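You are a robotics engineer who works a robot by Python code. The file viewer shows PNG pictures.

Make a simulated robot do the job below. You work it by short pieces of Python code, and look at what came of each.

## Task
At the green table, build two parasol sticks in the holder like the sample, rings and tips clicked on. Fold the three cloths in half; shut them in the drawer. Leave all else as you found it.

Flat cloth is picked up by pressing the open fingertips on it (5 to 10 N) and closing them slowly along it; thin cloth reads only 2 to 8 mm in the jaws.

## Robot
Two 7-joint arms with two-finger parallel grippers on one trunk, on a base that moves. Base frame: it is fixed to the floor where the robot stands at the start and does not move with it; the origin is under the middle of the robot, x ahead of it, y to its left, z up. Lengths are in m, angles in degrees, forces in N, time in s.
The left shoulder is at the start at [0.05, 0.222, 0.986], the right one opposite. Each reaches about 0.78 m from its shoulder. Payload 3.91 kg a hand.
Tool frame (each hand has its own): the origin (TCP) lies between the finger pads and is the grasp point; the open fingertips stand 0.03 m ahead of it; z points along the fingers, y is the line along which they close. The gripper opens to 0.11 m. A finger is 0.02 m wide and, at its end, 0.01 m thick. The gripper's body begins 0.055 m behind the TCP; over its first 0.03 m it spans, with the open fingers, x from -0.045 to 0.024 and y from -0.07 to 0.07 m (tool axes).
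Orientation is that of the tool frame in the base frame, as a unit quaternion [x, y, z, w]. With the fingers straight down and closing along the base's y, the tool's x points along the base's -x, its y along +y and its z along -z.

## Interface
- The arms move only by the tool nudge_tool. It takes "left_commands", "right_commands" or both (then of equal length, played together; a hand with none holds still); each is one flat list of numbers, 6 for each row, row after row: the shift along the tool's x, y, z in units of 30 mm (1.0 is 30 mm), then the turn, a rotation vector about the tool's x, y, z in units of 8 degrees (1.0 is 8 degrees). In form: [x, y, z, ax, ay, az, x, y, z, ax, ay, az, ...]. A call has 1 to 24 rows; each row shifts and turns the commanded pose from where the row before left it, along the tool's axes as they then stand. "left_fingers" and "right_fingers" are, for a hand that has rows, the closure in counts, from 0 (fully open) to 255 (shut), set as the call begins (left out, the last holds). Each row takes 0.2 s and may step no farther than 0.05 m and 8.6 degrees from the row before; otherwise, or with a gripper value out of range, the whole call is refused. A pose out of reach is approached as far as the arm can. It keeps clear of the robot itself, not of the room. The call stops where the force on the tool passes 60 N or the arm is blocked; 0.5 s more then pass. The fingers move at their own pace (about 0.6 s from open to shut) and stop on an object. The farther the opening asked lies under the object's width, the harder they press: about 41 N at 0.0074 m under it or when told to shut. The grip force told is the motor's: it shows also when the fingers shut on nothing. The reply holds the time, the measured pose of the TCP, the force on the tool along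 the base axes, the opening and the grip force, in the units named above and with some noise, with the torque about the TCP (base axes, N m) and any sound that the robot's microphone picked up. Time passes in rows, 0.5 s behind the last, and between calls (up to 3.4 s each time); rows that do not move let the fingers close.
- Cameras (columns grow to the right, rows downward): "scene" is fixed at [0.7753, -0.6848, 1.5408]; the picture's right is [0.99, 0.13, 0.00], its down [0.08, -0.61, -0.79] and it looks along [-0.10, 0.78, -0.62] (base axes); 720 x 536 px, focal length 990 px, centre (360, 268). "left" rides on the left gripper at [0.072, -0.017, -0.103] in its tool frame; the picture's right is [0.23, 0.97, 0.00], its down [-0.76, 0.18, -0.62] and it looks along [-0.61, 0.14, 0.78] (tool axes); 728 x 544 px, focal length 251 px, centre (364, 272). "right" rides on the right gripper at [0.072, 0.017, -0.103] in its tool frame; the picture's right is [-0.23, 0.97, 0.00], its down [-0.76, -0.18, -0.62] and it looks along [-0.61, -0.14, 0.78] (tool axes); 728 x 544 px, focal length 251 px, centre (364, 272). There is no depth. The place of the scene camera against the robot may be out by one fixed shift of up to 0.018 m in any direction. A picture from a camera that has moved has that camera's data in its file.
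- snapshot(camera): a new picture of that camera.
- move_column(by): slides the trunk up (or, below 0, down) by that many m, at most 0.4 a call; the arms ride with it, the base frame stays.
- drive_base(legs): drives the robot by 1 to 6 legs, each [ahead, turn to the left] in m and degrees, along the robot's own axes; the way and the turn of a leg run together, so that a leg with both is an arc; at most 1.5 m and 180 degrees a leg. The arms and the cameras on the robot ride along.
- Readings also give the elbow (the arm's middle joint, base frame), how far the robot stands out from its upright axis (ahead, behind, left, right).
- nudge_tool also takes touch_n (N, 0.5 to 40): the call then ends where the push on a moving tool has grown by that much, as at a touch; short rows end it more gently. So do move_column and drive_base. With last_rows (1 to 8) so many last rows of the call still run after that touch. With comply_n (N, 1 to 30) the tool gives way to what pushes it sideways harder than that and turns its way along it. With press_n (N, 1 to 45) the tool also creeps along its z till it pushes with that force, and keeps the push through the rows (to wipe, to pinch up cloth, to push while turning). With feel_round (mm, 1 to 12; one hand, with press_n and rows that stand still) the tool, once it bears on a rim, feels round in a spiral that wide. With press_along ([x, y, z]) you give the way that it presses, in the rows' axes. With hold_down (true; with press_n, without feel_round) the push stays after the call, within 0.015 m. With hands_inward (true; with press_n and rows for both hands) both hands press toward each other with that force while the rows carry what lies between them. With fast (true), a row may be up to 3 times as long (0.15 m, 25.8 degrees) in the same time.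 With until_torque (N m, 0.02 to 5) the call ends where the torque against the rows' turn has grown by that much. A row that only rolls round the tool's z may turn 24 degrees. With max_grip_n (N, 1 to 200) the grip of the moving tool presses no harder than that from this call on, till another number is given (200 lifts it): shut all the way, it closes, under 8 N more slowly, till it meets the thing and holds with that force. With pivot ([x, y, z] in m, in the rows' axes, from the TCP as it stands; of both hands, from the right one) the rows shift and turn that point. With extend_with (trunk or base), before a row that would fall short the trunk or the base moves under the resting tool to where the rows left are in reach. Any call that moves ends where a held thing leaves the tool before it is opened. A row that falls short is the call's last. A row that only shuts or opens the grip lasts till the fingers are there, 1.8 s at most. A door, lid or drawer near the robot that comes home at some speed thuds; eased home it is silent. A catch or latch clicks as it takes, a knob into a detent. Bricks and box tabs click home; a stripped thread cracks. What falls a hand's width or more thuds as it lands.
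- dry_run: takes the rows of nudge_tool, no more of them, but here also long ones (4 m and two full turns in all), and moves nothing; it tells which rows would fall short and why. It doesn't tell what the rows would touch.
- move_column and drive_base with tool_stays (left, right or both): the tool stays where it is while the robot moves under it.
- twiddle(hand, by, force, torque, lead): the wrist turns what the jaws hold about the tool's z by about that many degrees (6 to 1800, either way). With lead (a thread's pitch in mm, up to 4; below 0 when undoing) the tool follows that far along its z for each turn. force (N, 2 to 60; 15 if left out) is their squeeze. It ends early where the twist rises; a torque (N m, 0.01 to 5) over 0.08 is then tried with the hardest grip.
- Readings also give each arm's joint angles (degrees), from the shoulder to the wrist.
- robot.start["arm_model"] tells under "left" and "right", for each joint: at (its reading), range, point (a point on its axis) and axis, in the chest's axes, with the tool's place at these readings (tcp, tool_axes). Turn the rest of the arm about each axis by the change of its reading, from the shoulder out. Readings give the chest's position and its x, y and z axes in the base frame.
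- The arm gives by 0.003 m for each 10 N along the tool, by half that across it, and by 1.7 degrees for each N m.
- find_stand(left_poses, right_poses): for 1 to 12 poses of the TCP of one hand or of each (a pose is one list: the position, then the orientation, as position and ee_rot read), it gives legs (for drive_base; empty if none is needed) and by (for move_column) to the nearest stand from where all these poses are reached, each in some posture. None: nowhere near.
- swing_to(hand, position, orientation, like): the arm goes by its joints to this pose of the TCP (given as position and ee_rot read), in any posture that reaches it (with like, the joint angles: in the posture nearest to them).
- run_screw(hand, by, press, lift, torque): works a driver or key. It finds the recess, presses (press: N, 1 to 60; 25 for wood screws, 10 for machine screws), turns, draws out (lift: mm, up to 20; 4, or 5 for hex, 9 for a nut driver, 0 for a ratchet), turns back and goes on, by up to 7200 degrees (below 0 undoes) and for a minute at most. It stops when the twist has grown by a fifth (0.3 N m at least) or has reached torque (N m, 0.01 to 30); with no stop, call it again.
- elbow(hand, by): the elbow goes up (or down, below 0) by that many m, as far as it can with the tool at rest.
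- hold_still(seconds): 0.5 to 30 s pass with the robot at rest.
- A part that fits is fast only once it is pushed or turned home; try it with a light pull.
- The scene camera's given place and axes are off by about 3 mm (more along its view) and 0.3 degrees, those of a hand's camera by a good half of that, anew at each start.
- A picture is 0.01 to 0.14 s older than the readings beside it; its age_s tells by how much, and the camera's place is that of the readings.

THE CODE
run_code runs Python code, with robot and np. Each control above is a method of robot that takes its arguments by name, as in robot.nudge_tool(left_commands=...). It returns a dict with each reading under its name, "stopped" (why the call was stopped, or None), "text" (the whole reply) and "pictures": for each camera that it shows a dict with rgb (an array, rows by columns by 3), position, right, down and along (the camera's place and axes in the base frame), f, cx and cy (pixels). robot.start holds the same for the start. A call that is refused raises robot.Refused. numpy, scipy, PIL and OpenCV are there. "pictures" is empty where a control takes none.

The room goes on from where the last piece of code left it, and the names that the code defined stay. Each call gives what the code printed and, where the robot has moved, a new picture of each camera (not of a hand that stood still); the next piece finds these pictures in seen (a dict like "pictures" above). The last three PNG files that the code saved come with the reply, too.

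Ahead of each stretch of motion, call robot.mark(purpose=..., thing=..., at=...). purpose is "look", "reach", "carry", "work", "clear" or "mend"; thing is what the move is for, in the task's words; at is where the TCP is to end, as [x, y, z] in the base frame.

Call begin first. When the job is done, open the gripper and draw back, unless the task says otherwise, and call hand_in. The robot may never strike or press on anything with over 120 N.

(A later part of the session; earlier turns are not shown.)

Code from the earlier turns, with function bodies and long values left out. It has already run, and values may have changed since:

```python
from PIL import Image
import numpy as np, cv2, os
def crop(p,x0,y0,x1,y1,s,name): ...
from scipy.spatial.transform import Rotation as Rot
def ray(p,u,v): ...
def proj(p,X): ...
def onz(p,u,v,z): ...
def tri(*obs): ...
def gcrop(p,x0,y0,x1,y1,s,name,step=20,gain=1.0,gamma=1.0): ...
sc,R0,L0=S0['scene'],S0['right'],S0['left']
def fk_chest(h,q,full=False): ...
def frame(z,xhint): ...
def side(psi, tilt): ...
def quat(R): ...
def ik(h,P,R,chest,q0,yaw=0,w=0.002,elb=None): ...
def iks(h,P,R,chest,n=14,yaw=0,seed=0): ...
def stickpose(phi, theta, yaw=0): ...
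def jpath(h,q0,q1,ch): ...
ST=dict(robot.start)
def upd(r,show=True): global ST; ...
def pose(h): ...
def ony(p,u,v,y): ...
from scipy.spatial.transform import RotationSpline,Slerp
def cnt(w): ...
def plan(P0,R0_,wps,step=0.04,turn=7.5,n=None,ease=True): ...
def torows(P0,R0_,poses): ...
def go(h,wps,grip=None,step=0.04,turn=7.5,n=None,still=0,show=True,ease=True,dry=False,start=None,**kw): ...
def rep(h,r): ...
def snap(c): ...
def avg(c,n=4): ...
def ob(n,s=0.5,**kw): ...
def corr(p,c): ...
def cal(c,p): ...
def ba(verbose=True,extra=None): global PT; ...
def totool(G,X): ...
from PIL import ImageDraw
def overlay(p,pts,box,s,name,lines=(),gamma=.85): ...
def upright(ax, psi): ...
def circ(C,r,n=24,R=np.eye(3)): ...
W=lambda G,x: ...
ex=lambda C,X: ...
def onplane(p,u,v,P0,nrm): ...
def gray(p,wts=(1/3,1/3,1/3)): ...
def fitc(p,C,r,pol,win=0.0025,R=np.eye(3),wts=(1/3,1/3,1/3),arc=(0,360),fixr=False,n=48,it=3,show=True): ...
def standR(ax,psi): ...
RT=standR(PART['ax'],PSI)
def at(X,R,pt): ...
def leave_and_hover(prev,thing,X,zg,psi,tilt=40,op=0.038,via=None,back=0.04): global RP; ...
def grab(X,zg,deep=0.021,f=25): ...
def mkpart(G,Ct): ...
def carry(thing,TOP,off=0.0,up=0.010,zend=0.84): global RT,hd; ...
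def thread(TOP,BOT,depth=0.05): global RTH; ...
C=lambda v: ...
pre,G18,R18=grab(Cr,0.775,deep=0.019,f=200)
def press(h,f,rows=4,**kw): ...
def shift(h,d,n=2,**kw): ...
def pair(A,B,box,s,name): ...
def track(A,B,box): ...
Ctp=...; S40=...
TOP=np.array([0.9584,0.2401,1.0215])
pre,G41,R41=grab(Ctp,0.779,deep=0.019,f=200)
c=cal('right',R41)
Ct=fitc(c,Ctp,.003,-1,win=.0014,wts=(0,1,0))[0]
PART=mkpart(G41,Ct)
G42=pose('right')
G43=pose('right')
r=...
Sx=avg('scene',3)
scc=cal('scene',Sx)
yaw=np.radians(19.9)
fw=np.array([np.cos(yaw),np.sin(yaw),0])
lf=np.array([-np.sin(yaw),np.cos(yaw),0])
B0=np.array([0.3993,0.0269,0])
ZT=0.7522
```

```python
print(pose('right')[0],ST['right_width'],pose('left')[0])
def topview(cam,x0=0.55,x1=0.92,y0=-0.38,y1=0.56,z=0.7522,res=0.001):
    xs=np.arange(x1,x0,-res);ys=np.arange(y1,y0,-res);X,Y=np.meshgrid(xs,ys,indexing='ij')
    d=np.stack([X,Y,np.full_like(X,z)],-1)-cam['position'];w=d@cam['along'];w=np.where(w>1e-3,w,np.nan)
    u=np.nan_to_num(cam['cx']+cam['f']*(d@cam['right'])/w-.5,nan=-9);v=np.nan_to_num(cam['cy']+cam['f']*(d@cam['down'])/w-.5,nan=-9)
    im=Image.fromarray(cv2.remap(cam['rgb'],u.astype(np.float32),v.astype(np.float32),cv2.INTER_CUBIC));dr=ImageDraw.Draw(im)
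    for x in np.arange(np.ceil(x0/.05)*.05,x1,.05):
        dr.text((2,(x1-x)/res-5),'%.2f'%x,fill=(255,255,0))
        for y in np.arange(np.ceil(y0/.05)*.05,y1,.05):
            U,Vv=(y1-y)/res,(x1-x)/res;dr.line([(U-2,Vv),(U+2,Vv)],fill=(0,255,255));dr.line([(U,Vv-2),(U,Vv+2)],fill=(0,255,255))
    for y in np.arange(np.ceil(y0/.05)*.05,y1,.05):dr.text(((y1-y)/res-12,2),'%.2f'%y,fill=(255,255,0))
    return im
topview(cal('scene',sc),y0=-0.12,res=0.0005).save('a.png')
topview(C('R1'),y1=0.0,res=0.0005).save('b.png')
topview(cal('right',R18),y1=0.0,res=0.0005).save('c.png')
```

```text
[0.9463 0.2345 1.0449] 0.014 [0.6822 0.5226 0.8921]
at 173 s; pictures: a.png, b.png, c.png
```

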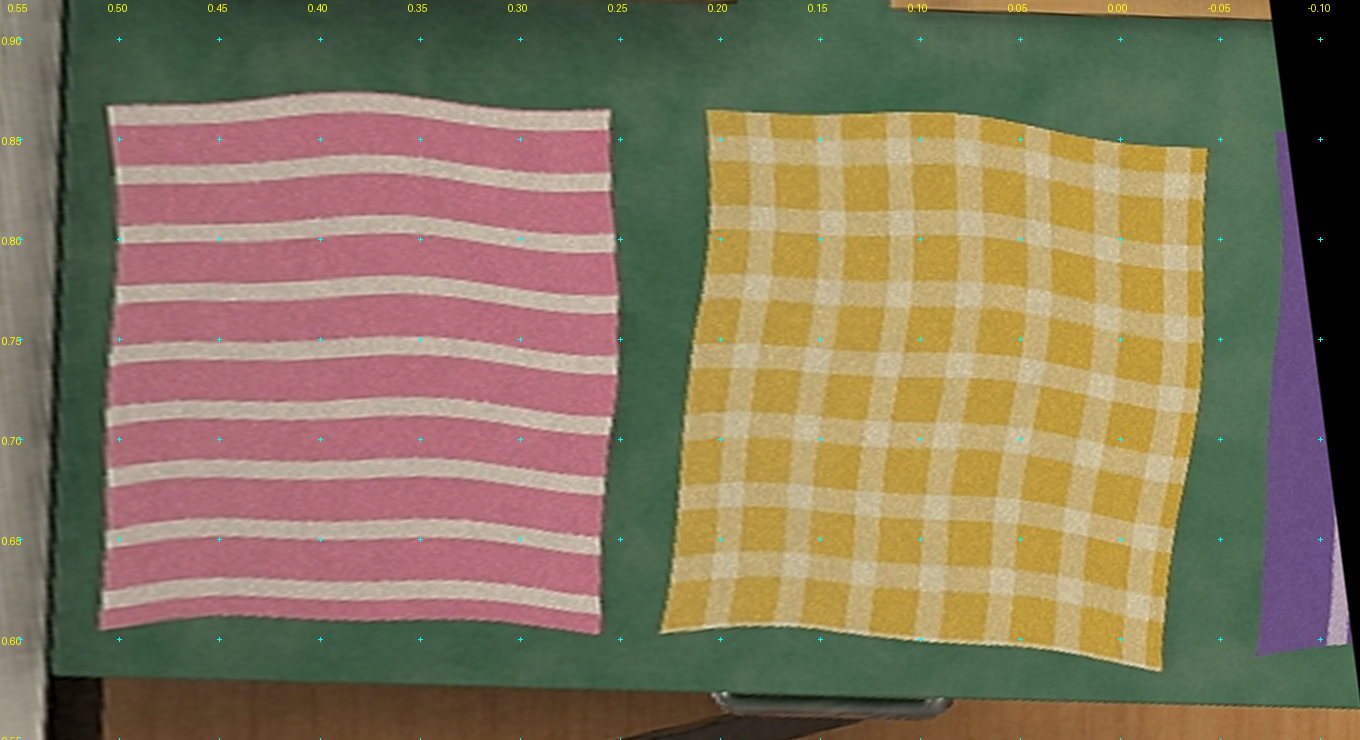

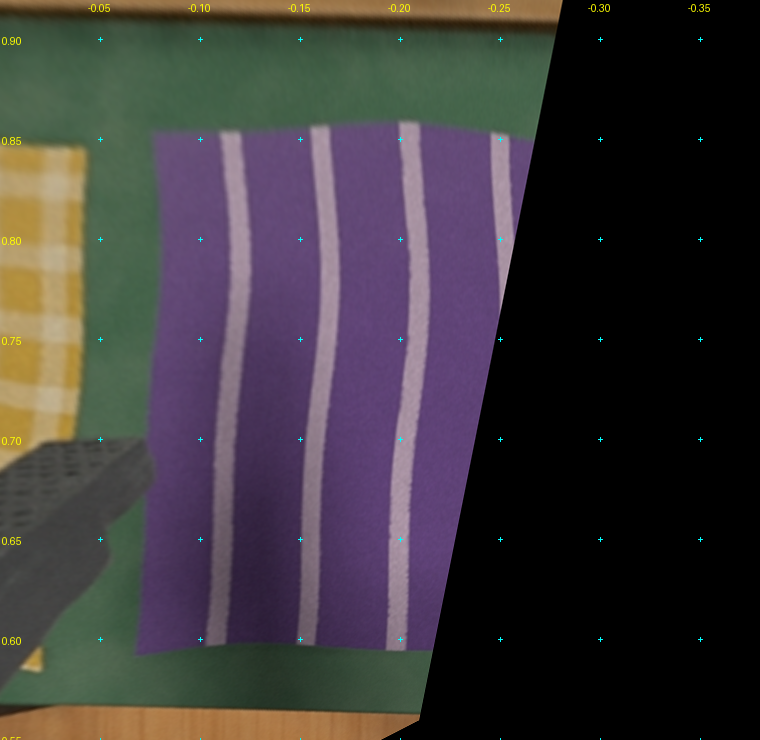

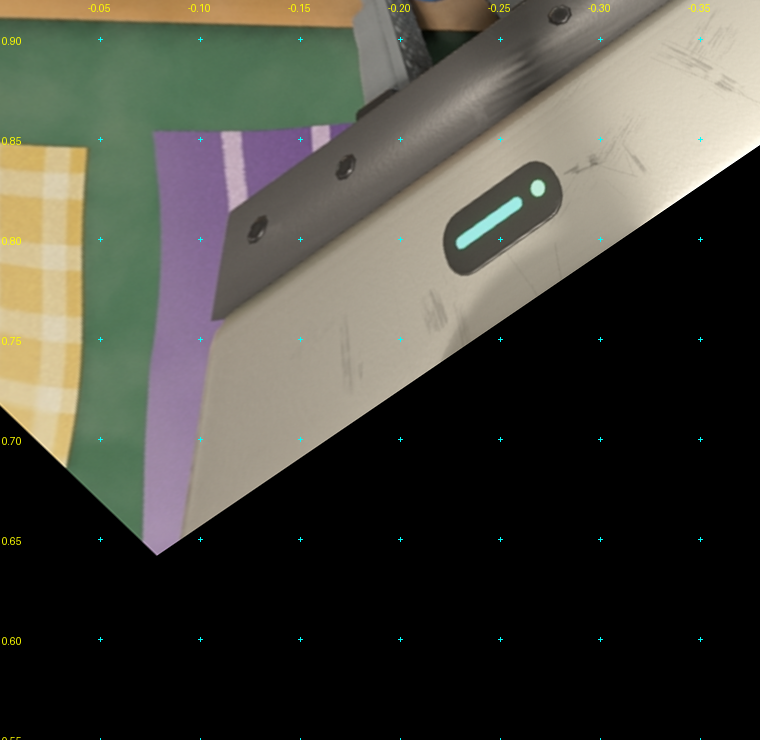

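```python
def rows2(wl,wr,step=0.04,turn=7.5,n=None,ease=True):
    N=n or max(len(plan(*pose(h),w,step,turn,None,ease)) for h,w in(('left',wl),('right',wr)))
    return {h+'_commands':torows(*pose(h),plan(*pose(h),w,step,turn,N,ease)) for h,w in(('left',wl),('right',wr))},N
def rep2(r):
    print('\n'.join(l for l in r['text'].split('\n') if not any(l.startswith(s) for s in('chest axes','trunk','stands','left_ee','right_ee','left_torque','right_torque','left joints allow','right joints allow'))))
def go2(wl,wr,grip=None,step=0.04,turn=7.5,n=None,still=0,dry=False,show=True,ease=True,**kw):
    a,N=rows2(wl,wr,step,turn,n,ease)
    for k in a:a[k]=a[k]+[0.0]*6*still
    if dry:
        o=robot.dry_run(**{k:v[:144] for k,v in a.items()});print(N,'rows',o['text']);return o
    for i in range(0,6*(N+still),144):
        b={k:v[i:i+144] for k,v in a.items()}
        if grip is not None:b.update(left_fingers=grip,right_fingers=grip)
        r=upd(robot.nudge_tool(**b,**kw),False)
        if r['stopped']:break
    if show:rep2(r)
    return r
def downx(h,yaw=0,tilt=0):  # fingers down (tilted forward by tilt), closing along x, camera outward
    R=frame([0,0,-1],[0,1 if h=='left' else -1,0])
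    return Rot.from_euler('z',yaw,degrees=True).as_matrix()@Rot.from_euler('y',-tilt,degrees=True).as_matrix()@R
def tcp(tip,R):return np.array(tip,float)-R[:,2]*0.03
gR=np.array([0.735,0.277,ZT]);gL=np.array([0.7375,0.480,ZT])
print(downx('right',0,30)[:,2])
p0,R_=pose('right');p1=p0-R_[:,2]*0.045
def foldpath(g,h,yaw=0):
    f=np.array([np.cos(np.radians(yaw)),np.sin(np.radians(yaw)),0]);up=np.array([0,0,1.])
    return [(tcp(g+f*dx+up*dz,downx(h,yaw,t)),downx(h,yaw,t)) for dx,dz,t in[(0.02,0.15,15),(-0.03,0.10,15),(-0.11,0.012,15)]]
wr=[(p1,None),(tcp(gR+[0,0,.006],downx('right')),downx('right'))]+foldpath(gR,'right')
wl=[(tcp(gL+[0,0,.006],downx('left')),downx('left'))]+foldpath(gL,'left')
o=go2(wl,wr,dry=True,n=24)
chp=np.array(ST['chest position'])
for h,w in(('left',wl),('right',wr)):
    q=ST[h+'_joint angles']
    for p_,R2_ in w:
        o=ik(h,p_,R_ if R2_ is None else R2_,chp,q,yaw=19.9);q=o[0];print(h,q.round(0),round(o[1],4),o[3].round(2))
```

```text
[ 0.5    0.    -0.866]
24 rows every row is in reach
left [-64. 137.  34.  91. 112. -54. -79.] 0.0 [0.5  0.51 1.14]
left [-43. 126.  38. 101. 111. -60. -77.] 0.0 [0.42 0.52 1.18]
left [-41. 117.  31. 112. 100. -57. -72.] 0.0 [0.38 0.53 1.15]
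left [-43.  95.  23. 123.  77. -58. -70.] 0.0 [0.3  0.54 1.07]
right [ 107.   15.  -85.   91.   59.  -83. -108.] 0.0 [ 0.8  -0.12  1.14]
right [ 70.  -9. -81.  72.  67. -95.   8.] 0.0 [ 0.76 -0.01  0.96]
right [  87.  -11.  -75.   78.   68. -109.   14.] 0.0 [0.77 0.01 1.04]
right [  80.  -14.  -80.   85.   65. -107.   23.] 0.0 [0.76 0.01 1.01]
right [  70.  -20.  -92.   87.   59. -103.   35.] 0.0 [0.72 0.03 0.96]
at 173 s; pictures: scene
```

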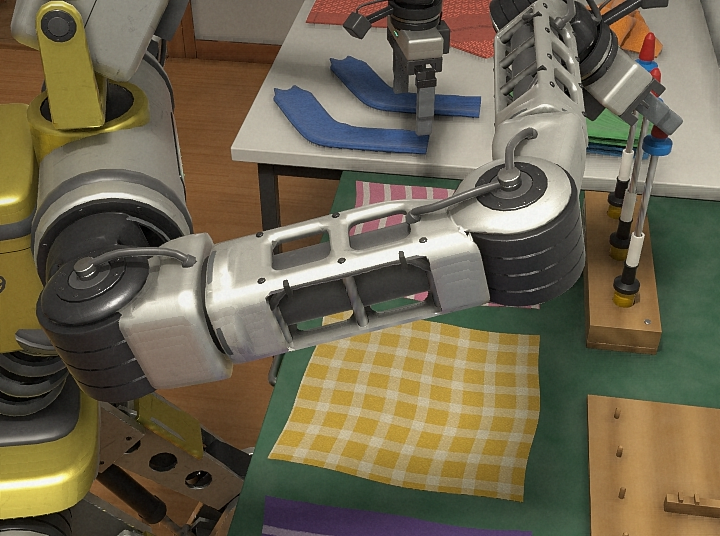

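```python
shift('right',[-0.0008,0,-0.002],n=1)
p0,R_=pose('right');p1=p0-R_[:,2]*0.045
robot.mark(purpose='clear',thing='red tip',at=list(p1))
go('right',[(p0,None)],grip=cnt(0.06),n=1,show=False,max_grip_n=200)
robot.mark(purpose='reach',thing='pink cloth',at=list(tcp(gR,downx('right'))))
Rm=Slerp([0,1],Rot.from_matrix([R_,downx('right')]))
wr=[(p1,None),([0.79,0.262,0.93],Rm(0.55).as_matrix()),(tcp(gR+[0,0,.008],downx('right')),downx('right'))]
wl=[(tcp(gL+[0,0,.008],downx('left')),downx('left'))]
r=go2(wl,wr,grip=cnt(0.06))
S44=avg('scene',3);R44=avg('right',2);L44=avg('left',2)
gcrop(S44,590,20,700,330,3.6,'a.png',step=20)
```

```text
time: 173.1 | right_position: [0.9455, 0.2346, 1.0445] | right_ee_rot: [0.884, 0.196, 0.415, -0.09] | right_ft_force: [-0.3, 2.3, 0.8] | right_torque: [-0.05, -0.34, -0.32] | right_width: 0.014 | right_gripper_force: 41.7 | right_joint angles: [103.8, 13.0, -87.3, 84.7, 56.0, -78.0, -109.9] | right_elbow: [0.807, -0.112, 1.127] | right joints allow a turn about the tool's z of: [330.0, -70.0] | chest position: [0.3993, 0.0269, 1.0562]
time: 178.2
left_position: [0.7376, 0.4795, 0.7906]
left_ft_force: [-0.8, 0.8, 0.6]
left_width: 0.0601
left_gripper_force: 0.0
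left_joint angles: [-65.6, 134.9, 38.0, 91.2, 109.4, -57.5, -77.7]
left_elbow: [0.495, 0.513, 1.132]
right_position: [0.734, 0.2771, 0.7898]
right_ft_force: [0.4, 0.6, 1.7]
right_width: 0.0597
right_gripper_force: 0.1
right_joint angles: [75.7, -8.2, -87.5, 72.5, 75.1, -90.0, 10.5]
right_elbow: [0.767, -0.01, 0.9851]
robot x, y, heading: [0.3997, 0.0243, 19.8]
chest position: [0.3993, 0.027, 1.0556]
at 178 s; pictures: scene, right, left, a.png
```

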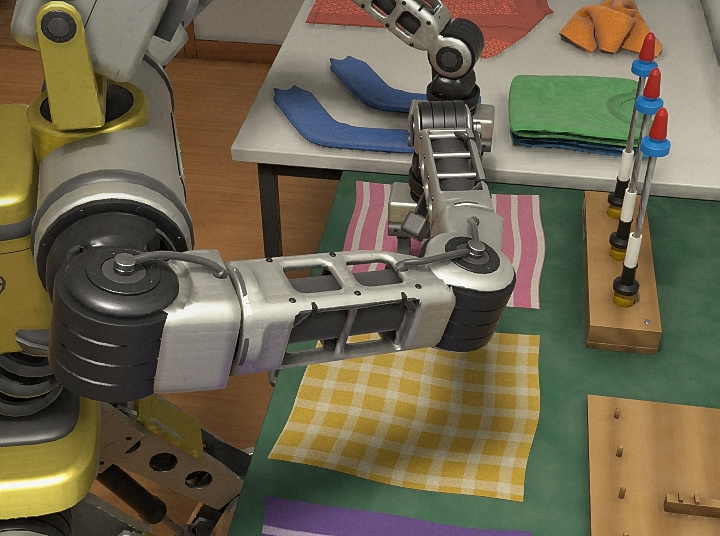

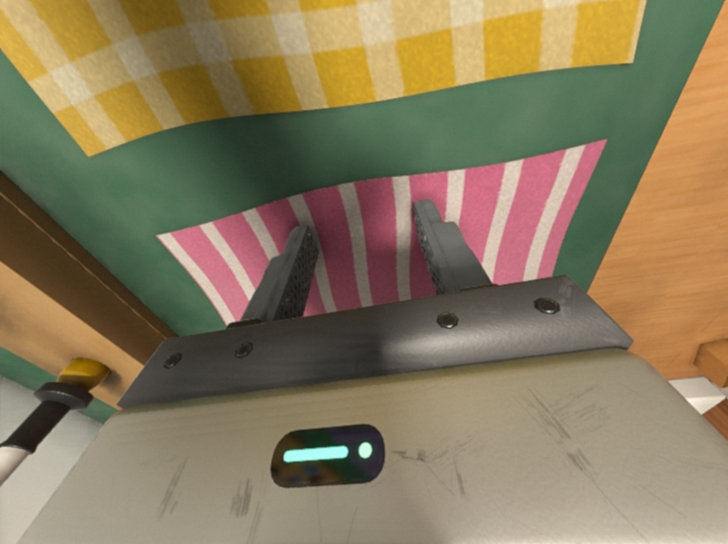

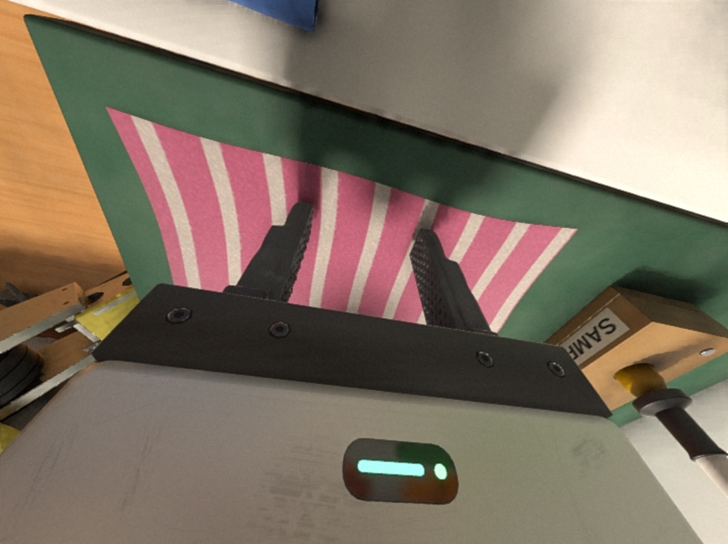

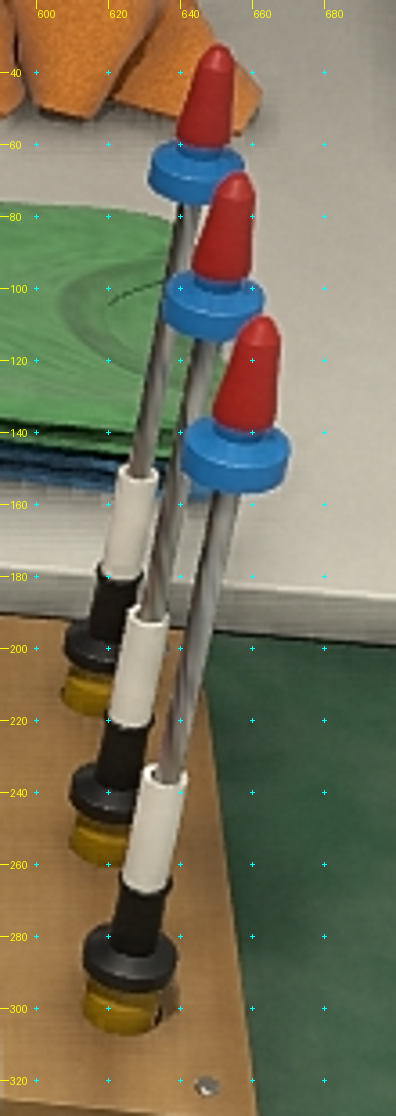

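```python
def both(rows,grip=None,**kw):
    a=dict(left_commands=[0.0]*6*rows,right_commands=[0.0]*6*rows)
    if grip is not None:a.update(left_fingers=grip,right_fingers=grip)
    r=upd(robot.nudge_tool(**a,**kw),False);rep2(r);return r
robot.mark(purpose='work',thing='pink cloth',at=list(tcp(gR,downx('right'))))
r=both(4,press_n=8)
r=both(8,grip=255,press_n=8,max_grip_n=7.5)
```

```text
time: 179.5
left_position: [0.7378, 0.4796, 0.7808]
left_ft_force: [-2.9, -0.4, 7.4]
left_mean force: [-1.66, 0.92, 2.37]
left_width: 0.0601
left_gripper_force: 0.0
left_joint angles: [-67.1, 134.9, 38.0, 90.6, 109.1, -55.9, -77.8]
left_elbow: [0.497, 0.514, 1.126]
right_position: [0.7338, 0.2767, 0.7839]
right_ft_force: [1.8, 1.4, 1.6]
right_mean force: [1.33, 0.89, 1.82]
right_width: 0.0597
right_gripper_force: 0.1
right_joint angles: [75.1, -8.3, -87.9, 72.2, 74.6, -89.4, 10.2]
right_elbow: [0.766, -0.01, 0.981]
robot x, y, heading: [0.3997, 0.0243, 19.8]
chest position: [0.3989, 0.0264, 1.0557]
time: 186.1
left_position: [0.7377, 0.4793, 0.7808]
left_ft_force: [-0.4, 2.1, 7.7]
left_mean force: [-0.85, 0.42, 8.05]
left_width: 0.0023
left_gripper_force: 9.0
left_joint angles: [-66.9, 135.0, 37.7, 91.0, 108.5, -55.6, -77.3]
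left_elbow: [0.497, 0.513, 1.127]
right_position: [0.7334, 0.2768, 0.7812]
right_ft_force: [-2.1, 1.3, 7.2]
right_mean force: [-2.08, 1.27, 8.25]
right_width: 0.0
right_gripper_force: 0.0
right_joint angles: [74.6, -8.4, -87.7, 71.8, 74.5, -89.3, 9.8]
right_elbow: [0.765, -0.01, 0.979]
robot x, y, heading: [0.3997, 0.0244, 19.8]
chest position: [0.3987, 0.0264, 1.0556]
at 186 s; pictures: scene, right, left
```

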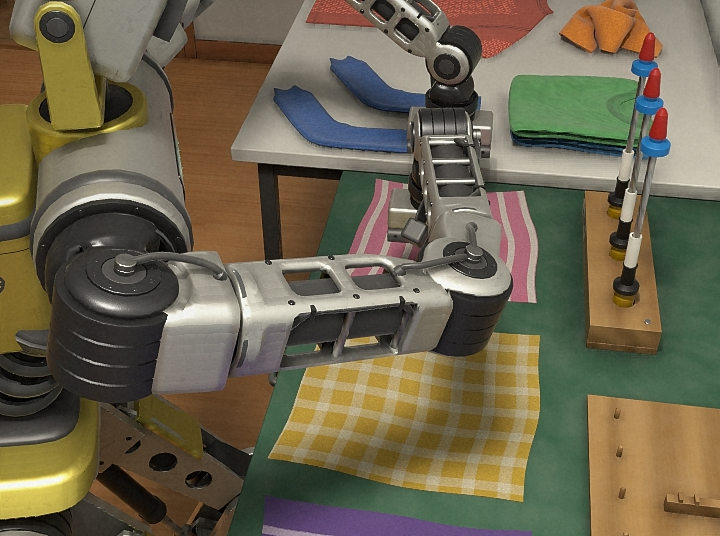

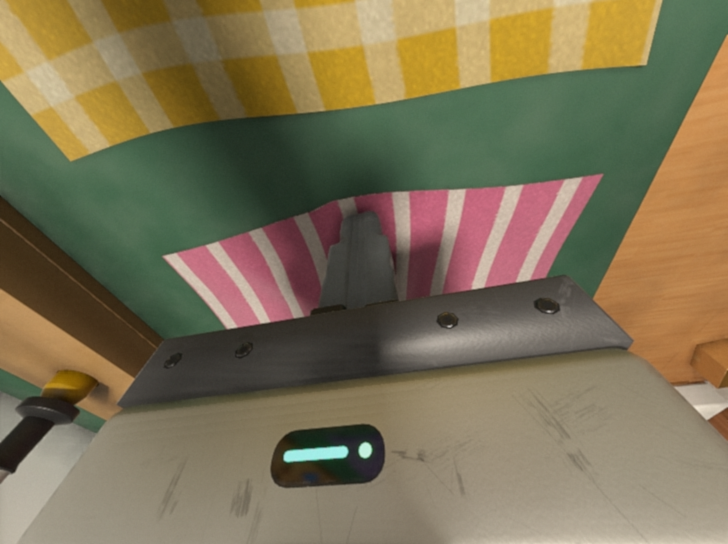

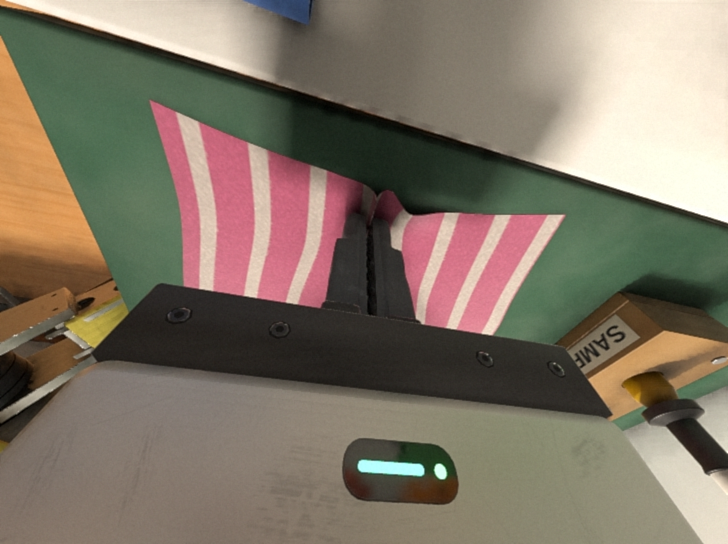

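```python
c=cal('right',seen['right']);A=onz(c,163,256,ZT);B=onz(c,602,175,ZT);print(A,B,(A+B)/2,onz(c,347,199,ZT+.002))
robot.mark(purpose='mend',thing='pink cloth',at=[0.7345,0.283,0.781])
RD=downx('right');g=np.array([(A[0]+B[0])/2,0.283,0])
go('right',[(g+[0,0,0.790],RD)],n=1,show=False)
go('right',[(pose('right')[0],None)],grip=cnt(0.06),n=1,show=False,max_grip_n=200)
go('right',[(g+[0,0,0.7805],RD)],n=2)
r=press('right',8,rows=3)
if ST['right_ft_force'][2]>5:
    robot.mark(purpose='work',thing='pink cloth',at=[0.7345,0.283,0.781])
    r=upd(robot.nudge_tool(right_commands=[0.0]*6*4,right_fingers=255,press_n=8,max_grip_n=7.5),False);rep2(r)
```

```text
[0.8622 0.2663 0.7522] [0.6062 0.2745 0.7522] [0.7342 0.2704 0.7522] [0.7375 0.256  0.7542]
time: 188.2 | right_position: [0.7345, 0.2832, 0.7814] | right_ee_rot: [0.707, -0.707, -0.002, 0.0] | right_ft_force: [0.8, 0.1, 3.0] | right_torque: [0.08, -0.28, 0.06] | right_width: 0.0601 | right_gripper_force: 0.4 | right_joint angles: [74.7, -9.6, -87.6, 69.7, 74.3, -89.2, 9.0] | right_elbow: [0.762, -0.004, 0.98] | right joints allow a turn about the tool's z of: [170.0, -180.0] | chest position: [0.399, 0.0266, 1.0554]
time: 188.9 | right_position: [0.7346, 0.2832, 0.7812] | right_ee_rot: [-0.707, 0.707, 0.001, 0.001] | right_ft_force: [0.5, 0.4, 7.3] | right_mean force: [0.5, 0.43, 6.34] | right_torque: [-0.01, -0.27, 0.06] | right_width: 0.0601 | right_gripper_force: 0.3 | right_joint angles: [74.7, -9.7, -87.6, 69.7, 74.2, -89.2, 9.0] | right_elbow: [0.761, -0.004, 0.98] | right joints allow a turn about the tool's z of: [170.0, -180.0] | chest position: [0.3988, 0.0264, 1.0554]
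time: 194.1
left_position: [0.7377, 0.4793, 0.7808]
left_ft_force: [0.2, 2.4, 6.0]
left_mean force: [-0.19, 1.77, 6.66]
left_width: 0.0023
left_gripper_force: 9.4
left_joint angles: [-66.1, 135.7, 36.3, 91.0, 109.7, -54.8, -77.7]
left_elbow: [0.499, 0.512, 1.13]
right_position: [0.7337, 0.2839, 0.7812]
right_ft_force: [0.0, 1.3, 10.2]
right_mean force: [0.39, 2.36, 8.06]
right_width: 0.0027
right_gripper_force: 9.3
right_joint angles: [74.5, -9.7, -87.4, 70.0, 73.7, -89.2, 9.3]
right_elbow: [0.761, -0.004, 0.979]
robot x, y, heading: [0.3997, 0.0243, 19.8]
chest position: [0.3988, 0.0264, 1.0554]
at 194 s; pictures: scene, right
```

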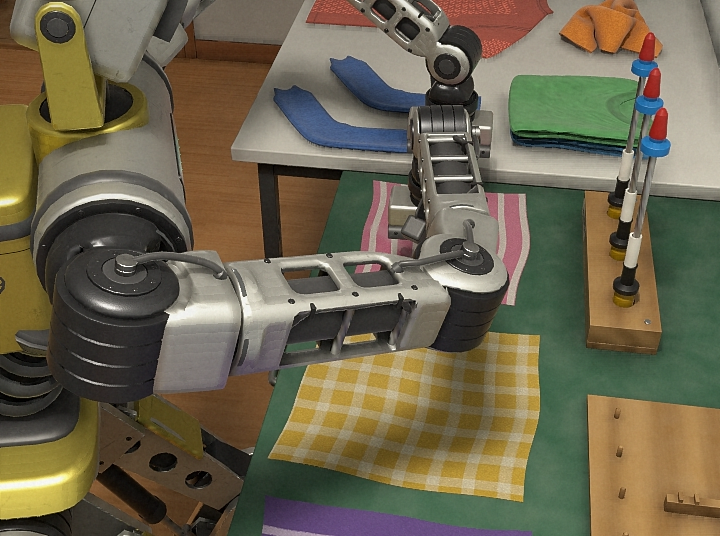

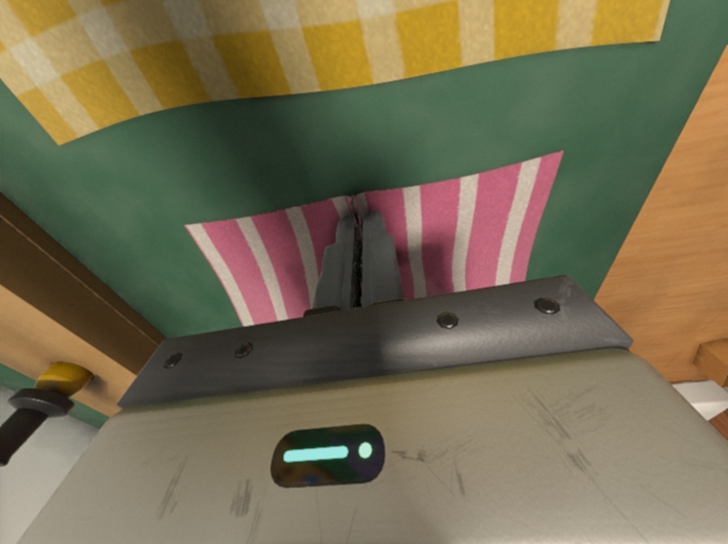

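```python
c=cal('right',avg('right',1));print(onz(c,186,225,ZT),onz(c,563,151,ZT))
Lx=avg('left',1);c=cal('left',Lx);gcrop(Lx,100,60,620,340,2.5,'a.png');print(onz(c,150,101,ZT),onz(c,565,214,ZT))
gR=pose('right')[0]-[0,0,.03];gL=pose('left')[0]-[0,0,.03];gR[2]=gL[2]=ZT
def fp(g,h,pts,yaw=0):
    f=np.array([np.cos(np.radians(yaw)),np.sin(np.radians(yaw)),0]);up=np.array([0,0,1.])
    return [(tcp(g+f*dx+up*dz,downx(h,yaw,t)),downx(h,yaw,t)) for dx,dz,t in pts]
robot.mark(purpose='work',thing='pink cloth',at=list(tcp(gR+[-0.11,0,0.01],downx('right',0,15))))
pts=[(0.0,0.03,0),(0.012,0.132,10)]
r=go2(fp(gL,'left',pts),fp(gR,'right',pts),grip=255,max_grip_n=20,step=0.018,still=2)
```

```text
[0.8347 0.2579 0.7522] [0.6297 0.2645 0.7522]
[0.635  0.5203 0.7522] [0.8468 0.5154 0.7522]
time: 196.5
left_position: [0.7448, 0.4807, 0.911]
left_ft_force: [-0.9, 1.3, 0.5]
left_mean force: [-1.13, 1.02, 0.65]
left_width: 0.002
left_gripper_force: 19.7
left_joint angles: [-47.6, 128.0, 39.2, 98.0, 111.5, -63.7, -77.7]
left_elbow: [0.438, 0.518, 1.175]
right_position: [0.7418, 0.2842, 0.9103]
right_ft_force: [-0.5, 1.4, 0.3]
right_mean force: [-0.79, 1.4, 0.48]
right_width: 0.0027
right_gripper_force: 19.3
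right_joint angles: [90.3, -11.0, -82.1, 74.7, 79.0, -100.3, 14.0]
right_elbow: [0.767, 0.005, 1.06]
robot x, y, heading: [0.3997, 0.0243, 19.8]
chest position: [0.3993, 0.0269, 1.0559]
at 197 s; pictures: scene, right, left, a.png
```

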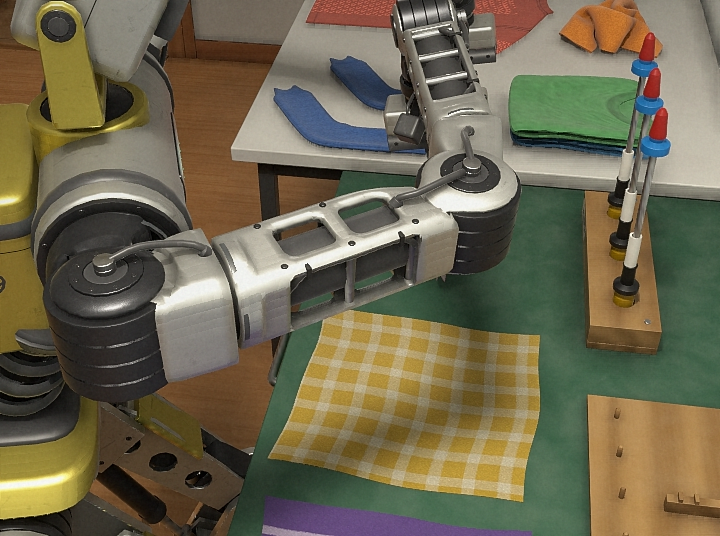

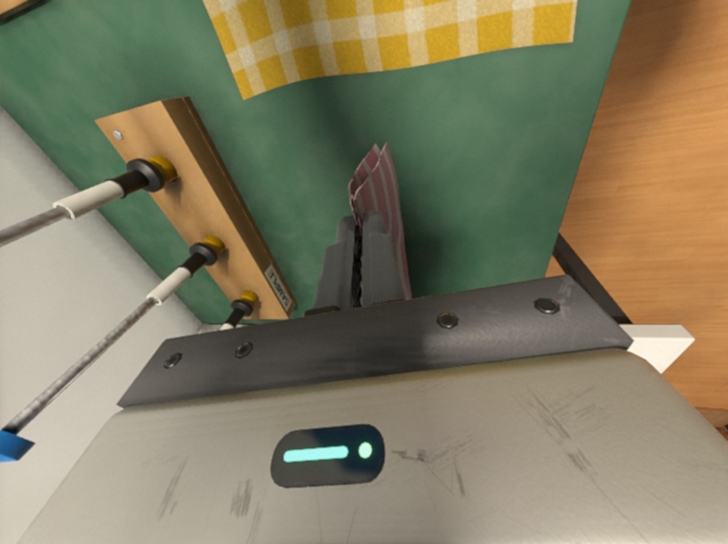

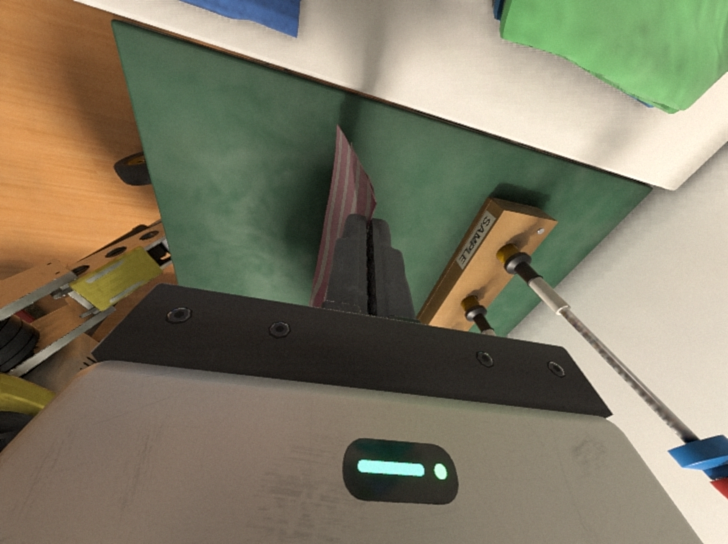

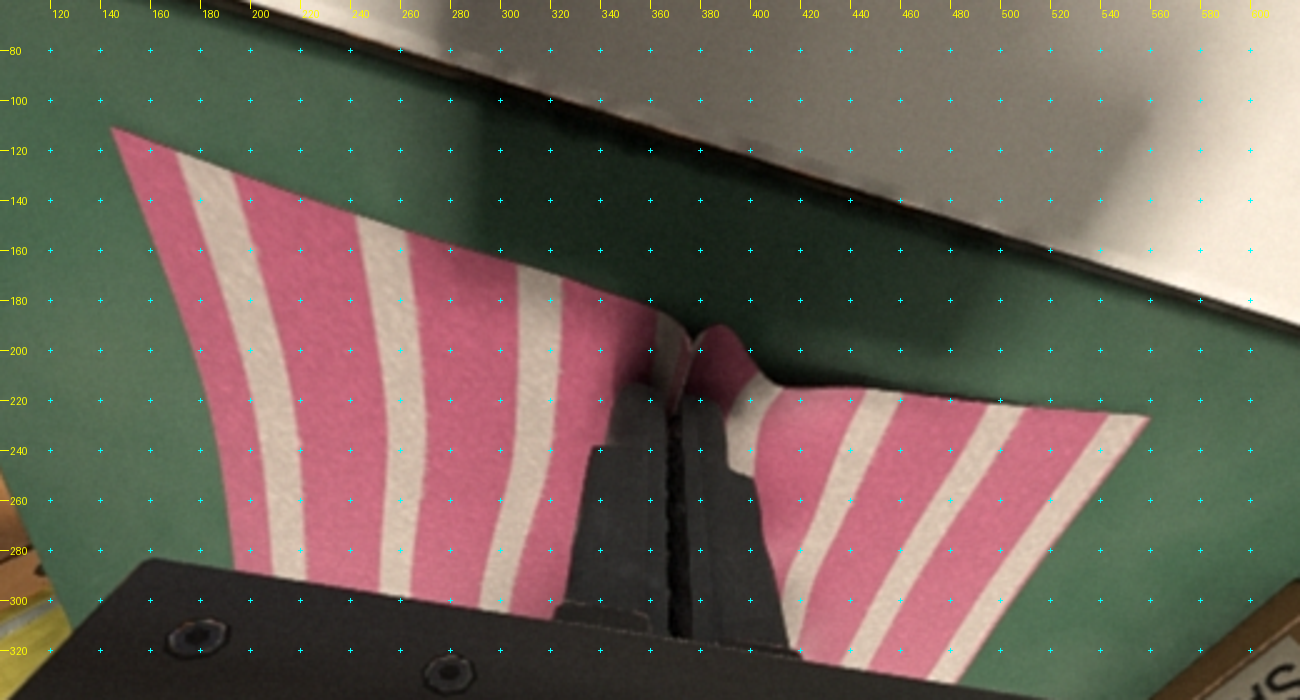

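```python
pts=[(0.0,0.108,11),(-0.035,0.075,14),(-0.072,0.042,18),(-0.108,0.015,20)]
o=go2(fp(gL,'left',pts),fp(gR,'right',pts),step=0.014,dry=True)
if 'every row' in o['text']:
    r=go2(fp(gL,'left',pts),fp(gR,'right',pts),step=0.014)
```

```text
14 rows every row is in reach
time: 201.3
left_position: [0.6205, 0.4791, 0.7947]
left_ft_force: [-0.9, 0.8, -0.3]
left_width: 0.002
left_gripper_force: 20.2
left_joint angles: [-37.1, 88.3, 19.9, 125.5, 72.3, -58.1, -71.7]
left_elbow: [0.282, 0.537, 1.043]
right_position: [0.6158, 0.2837, 0.7947]
right_ft_force: [0.6, 1.2, 0.0]
right_width: 0.0027
right_gripper_force: 19.5
right_joint angles: [78.7, -23.4, -98.7, 85.5, 64.6, -98.1, 39.8]
right_elbow: [0.72, 0.052, 1.001]
robot x, y, heading: [0.3997, 0.0243, 19.8]
chest position: [0.3994, 0.0269, 1.0559]
at 201 s; pictures: scene, right, left
```

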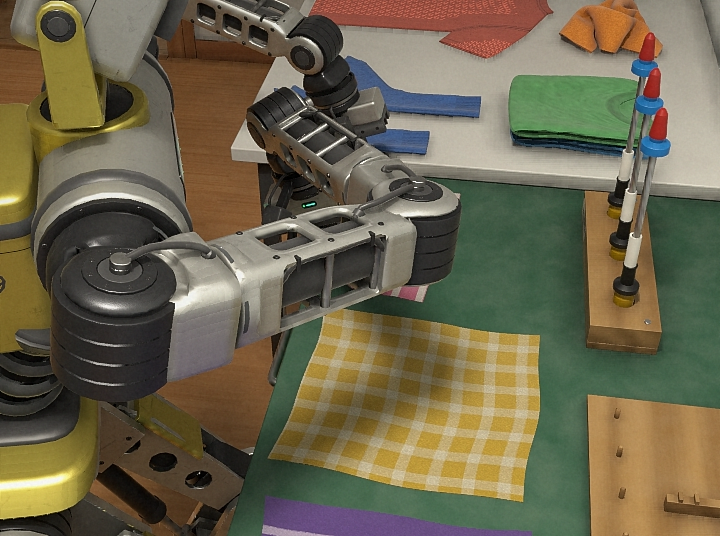

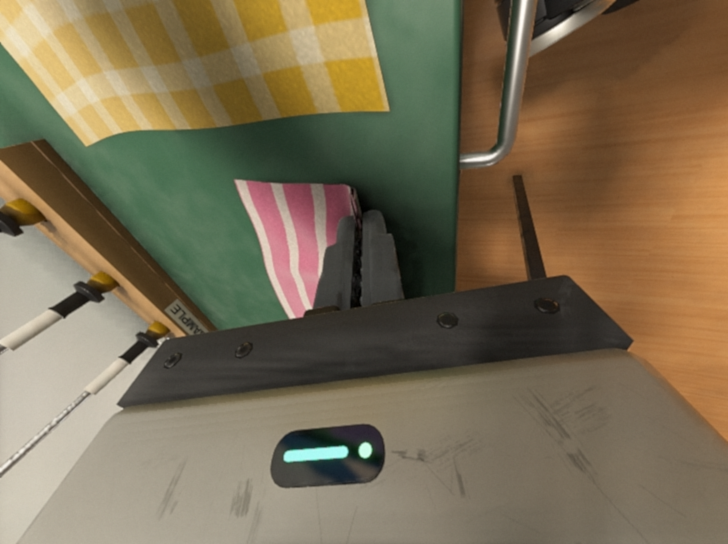

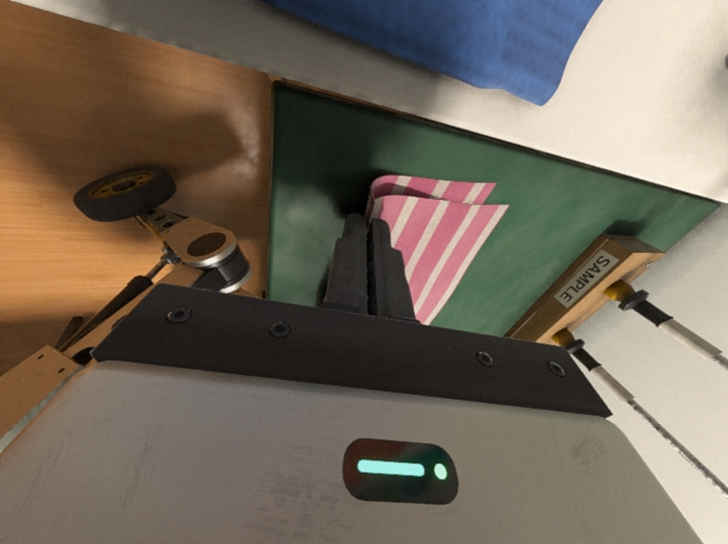

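```python
def release2(thing,op=0.04,d=(0.0,0,0.085)):
    (pl,Rl),(pr,Rr)=pose('left'),pose('right')
    robot.mark(purpose='clear',thing=thing,at=list(pr+d))
    go2([(pl,None)],[(pr,None)],grip=cnt(op),n=1,show=False,max_grip_n=200)
    return pl,Rl,pr,Rr
pl,Rl,pr,Rr=release2('pink cloth')
d=np.array([0.0,0,0.03]);e=np.array([0.06,-0.01,0.10])
r=go2([(pl+d-Rl[:,2]*.01,None),(pl+e,downx('left',10,5))],[(pr+d-Rr[:,2]*.01,None),(pr+e,downx('right',10,5))],grip=cnt(0.06),step=0.03)
Rx=avg('right',2);Lx=avg('left',2)
a=np.hstack([np.array(topview(cal('left',Lx),x1=0.8,y0=0.2,res=0.0005)),np.array(topview(cal('right',Rx),x1=0.8,y0=0.2,res=0.0005))]);Image.fromarray(a).save('a.png')
```

```text
time: 203.5
left_position: [0.6806, 0.47, 0.8948]
left_ft_force: [-0.5, 1.4, -0.4]
left_width: 0.0601
left_gripper_force: 0.1
left_joint angles: [-40.0, 120.4, 33.3, 110.8, 106.3, -68.0, -62.8]
left_elbow: [0.394, 0.528, 1.165]
right_position: [0.6758, 0.2739, 0.8956]
right_ft_force: [-0.3, 2.0, -0.1]
right_width: 0.0597
right_gripper_force: 0.0
right_joint angles: [88.6, -11.1, -82.7, 85.3, 83.0, -98.7, 15.0]
right_elbow: [0.767, 0.005, 1.048]
robot x, y, heading: [0.3997, 0.0243, 19.8]
chest position: [0.3991, 0.027, 1.0528]
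at 203 s; pictures: scene, right, left, a.png
```

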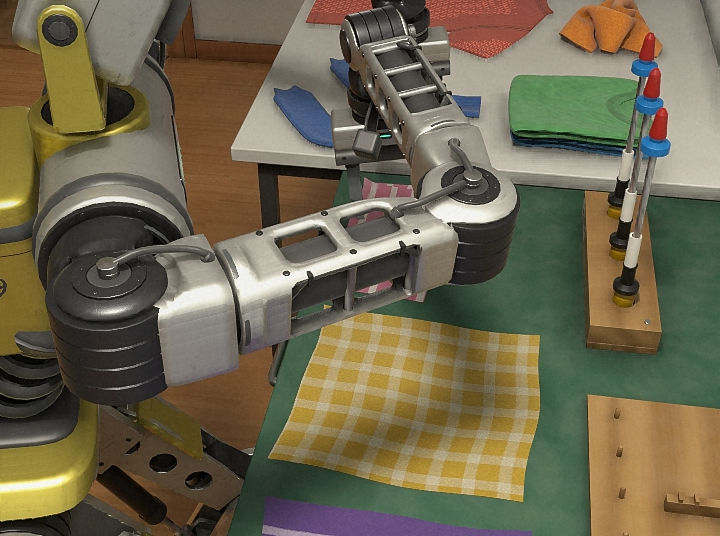

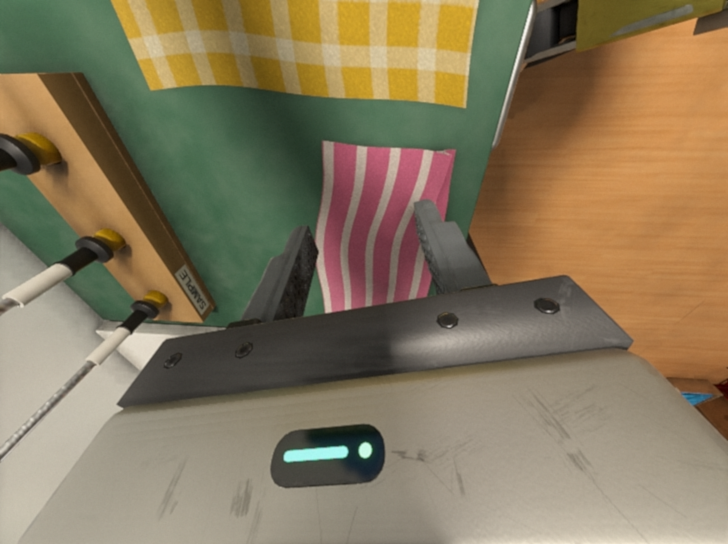

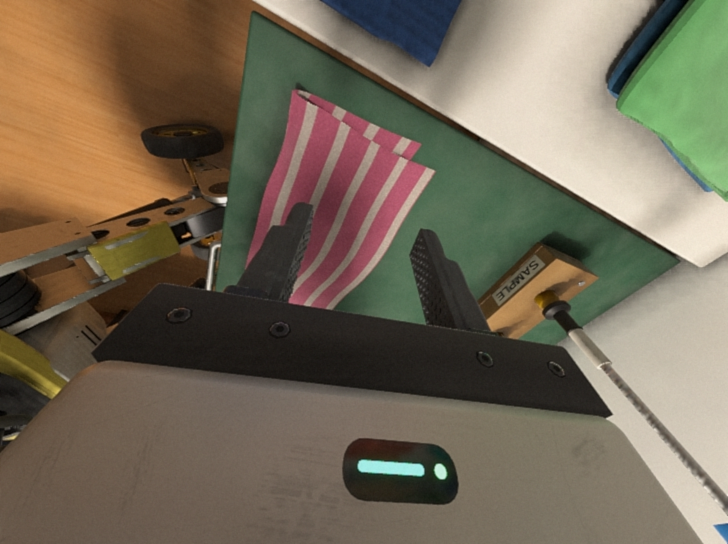

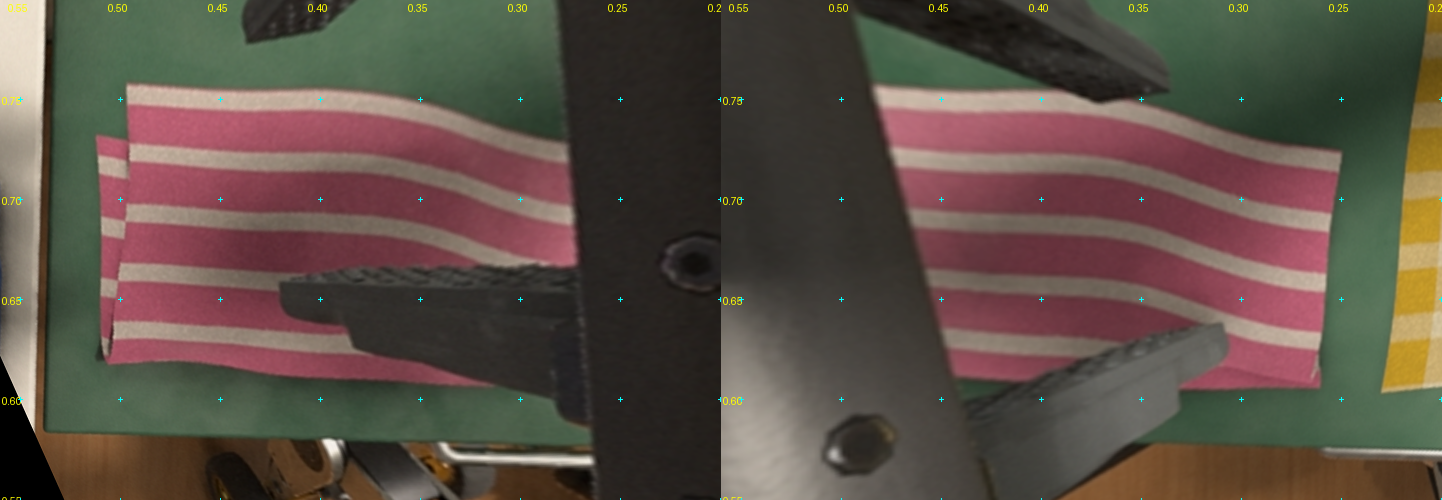

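```python
gcrop(Rx,305,125,475,260,8,'a.png',step=10,gamma=.8)
gcrop(Lx,270,75,450,215,7.5,'b.png',step=10,gamma=.8)
RP1,LP1=Rx,Lx
```

```text
at 203 s; pictures: a.png, b.png
```

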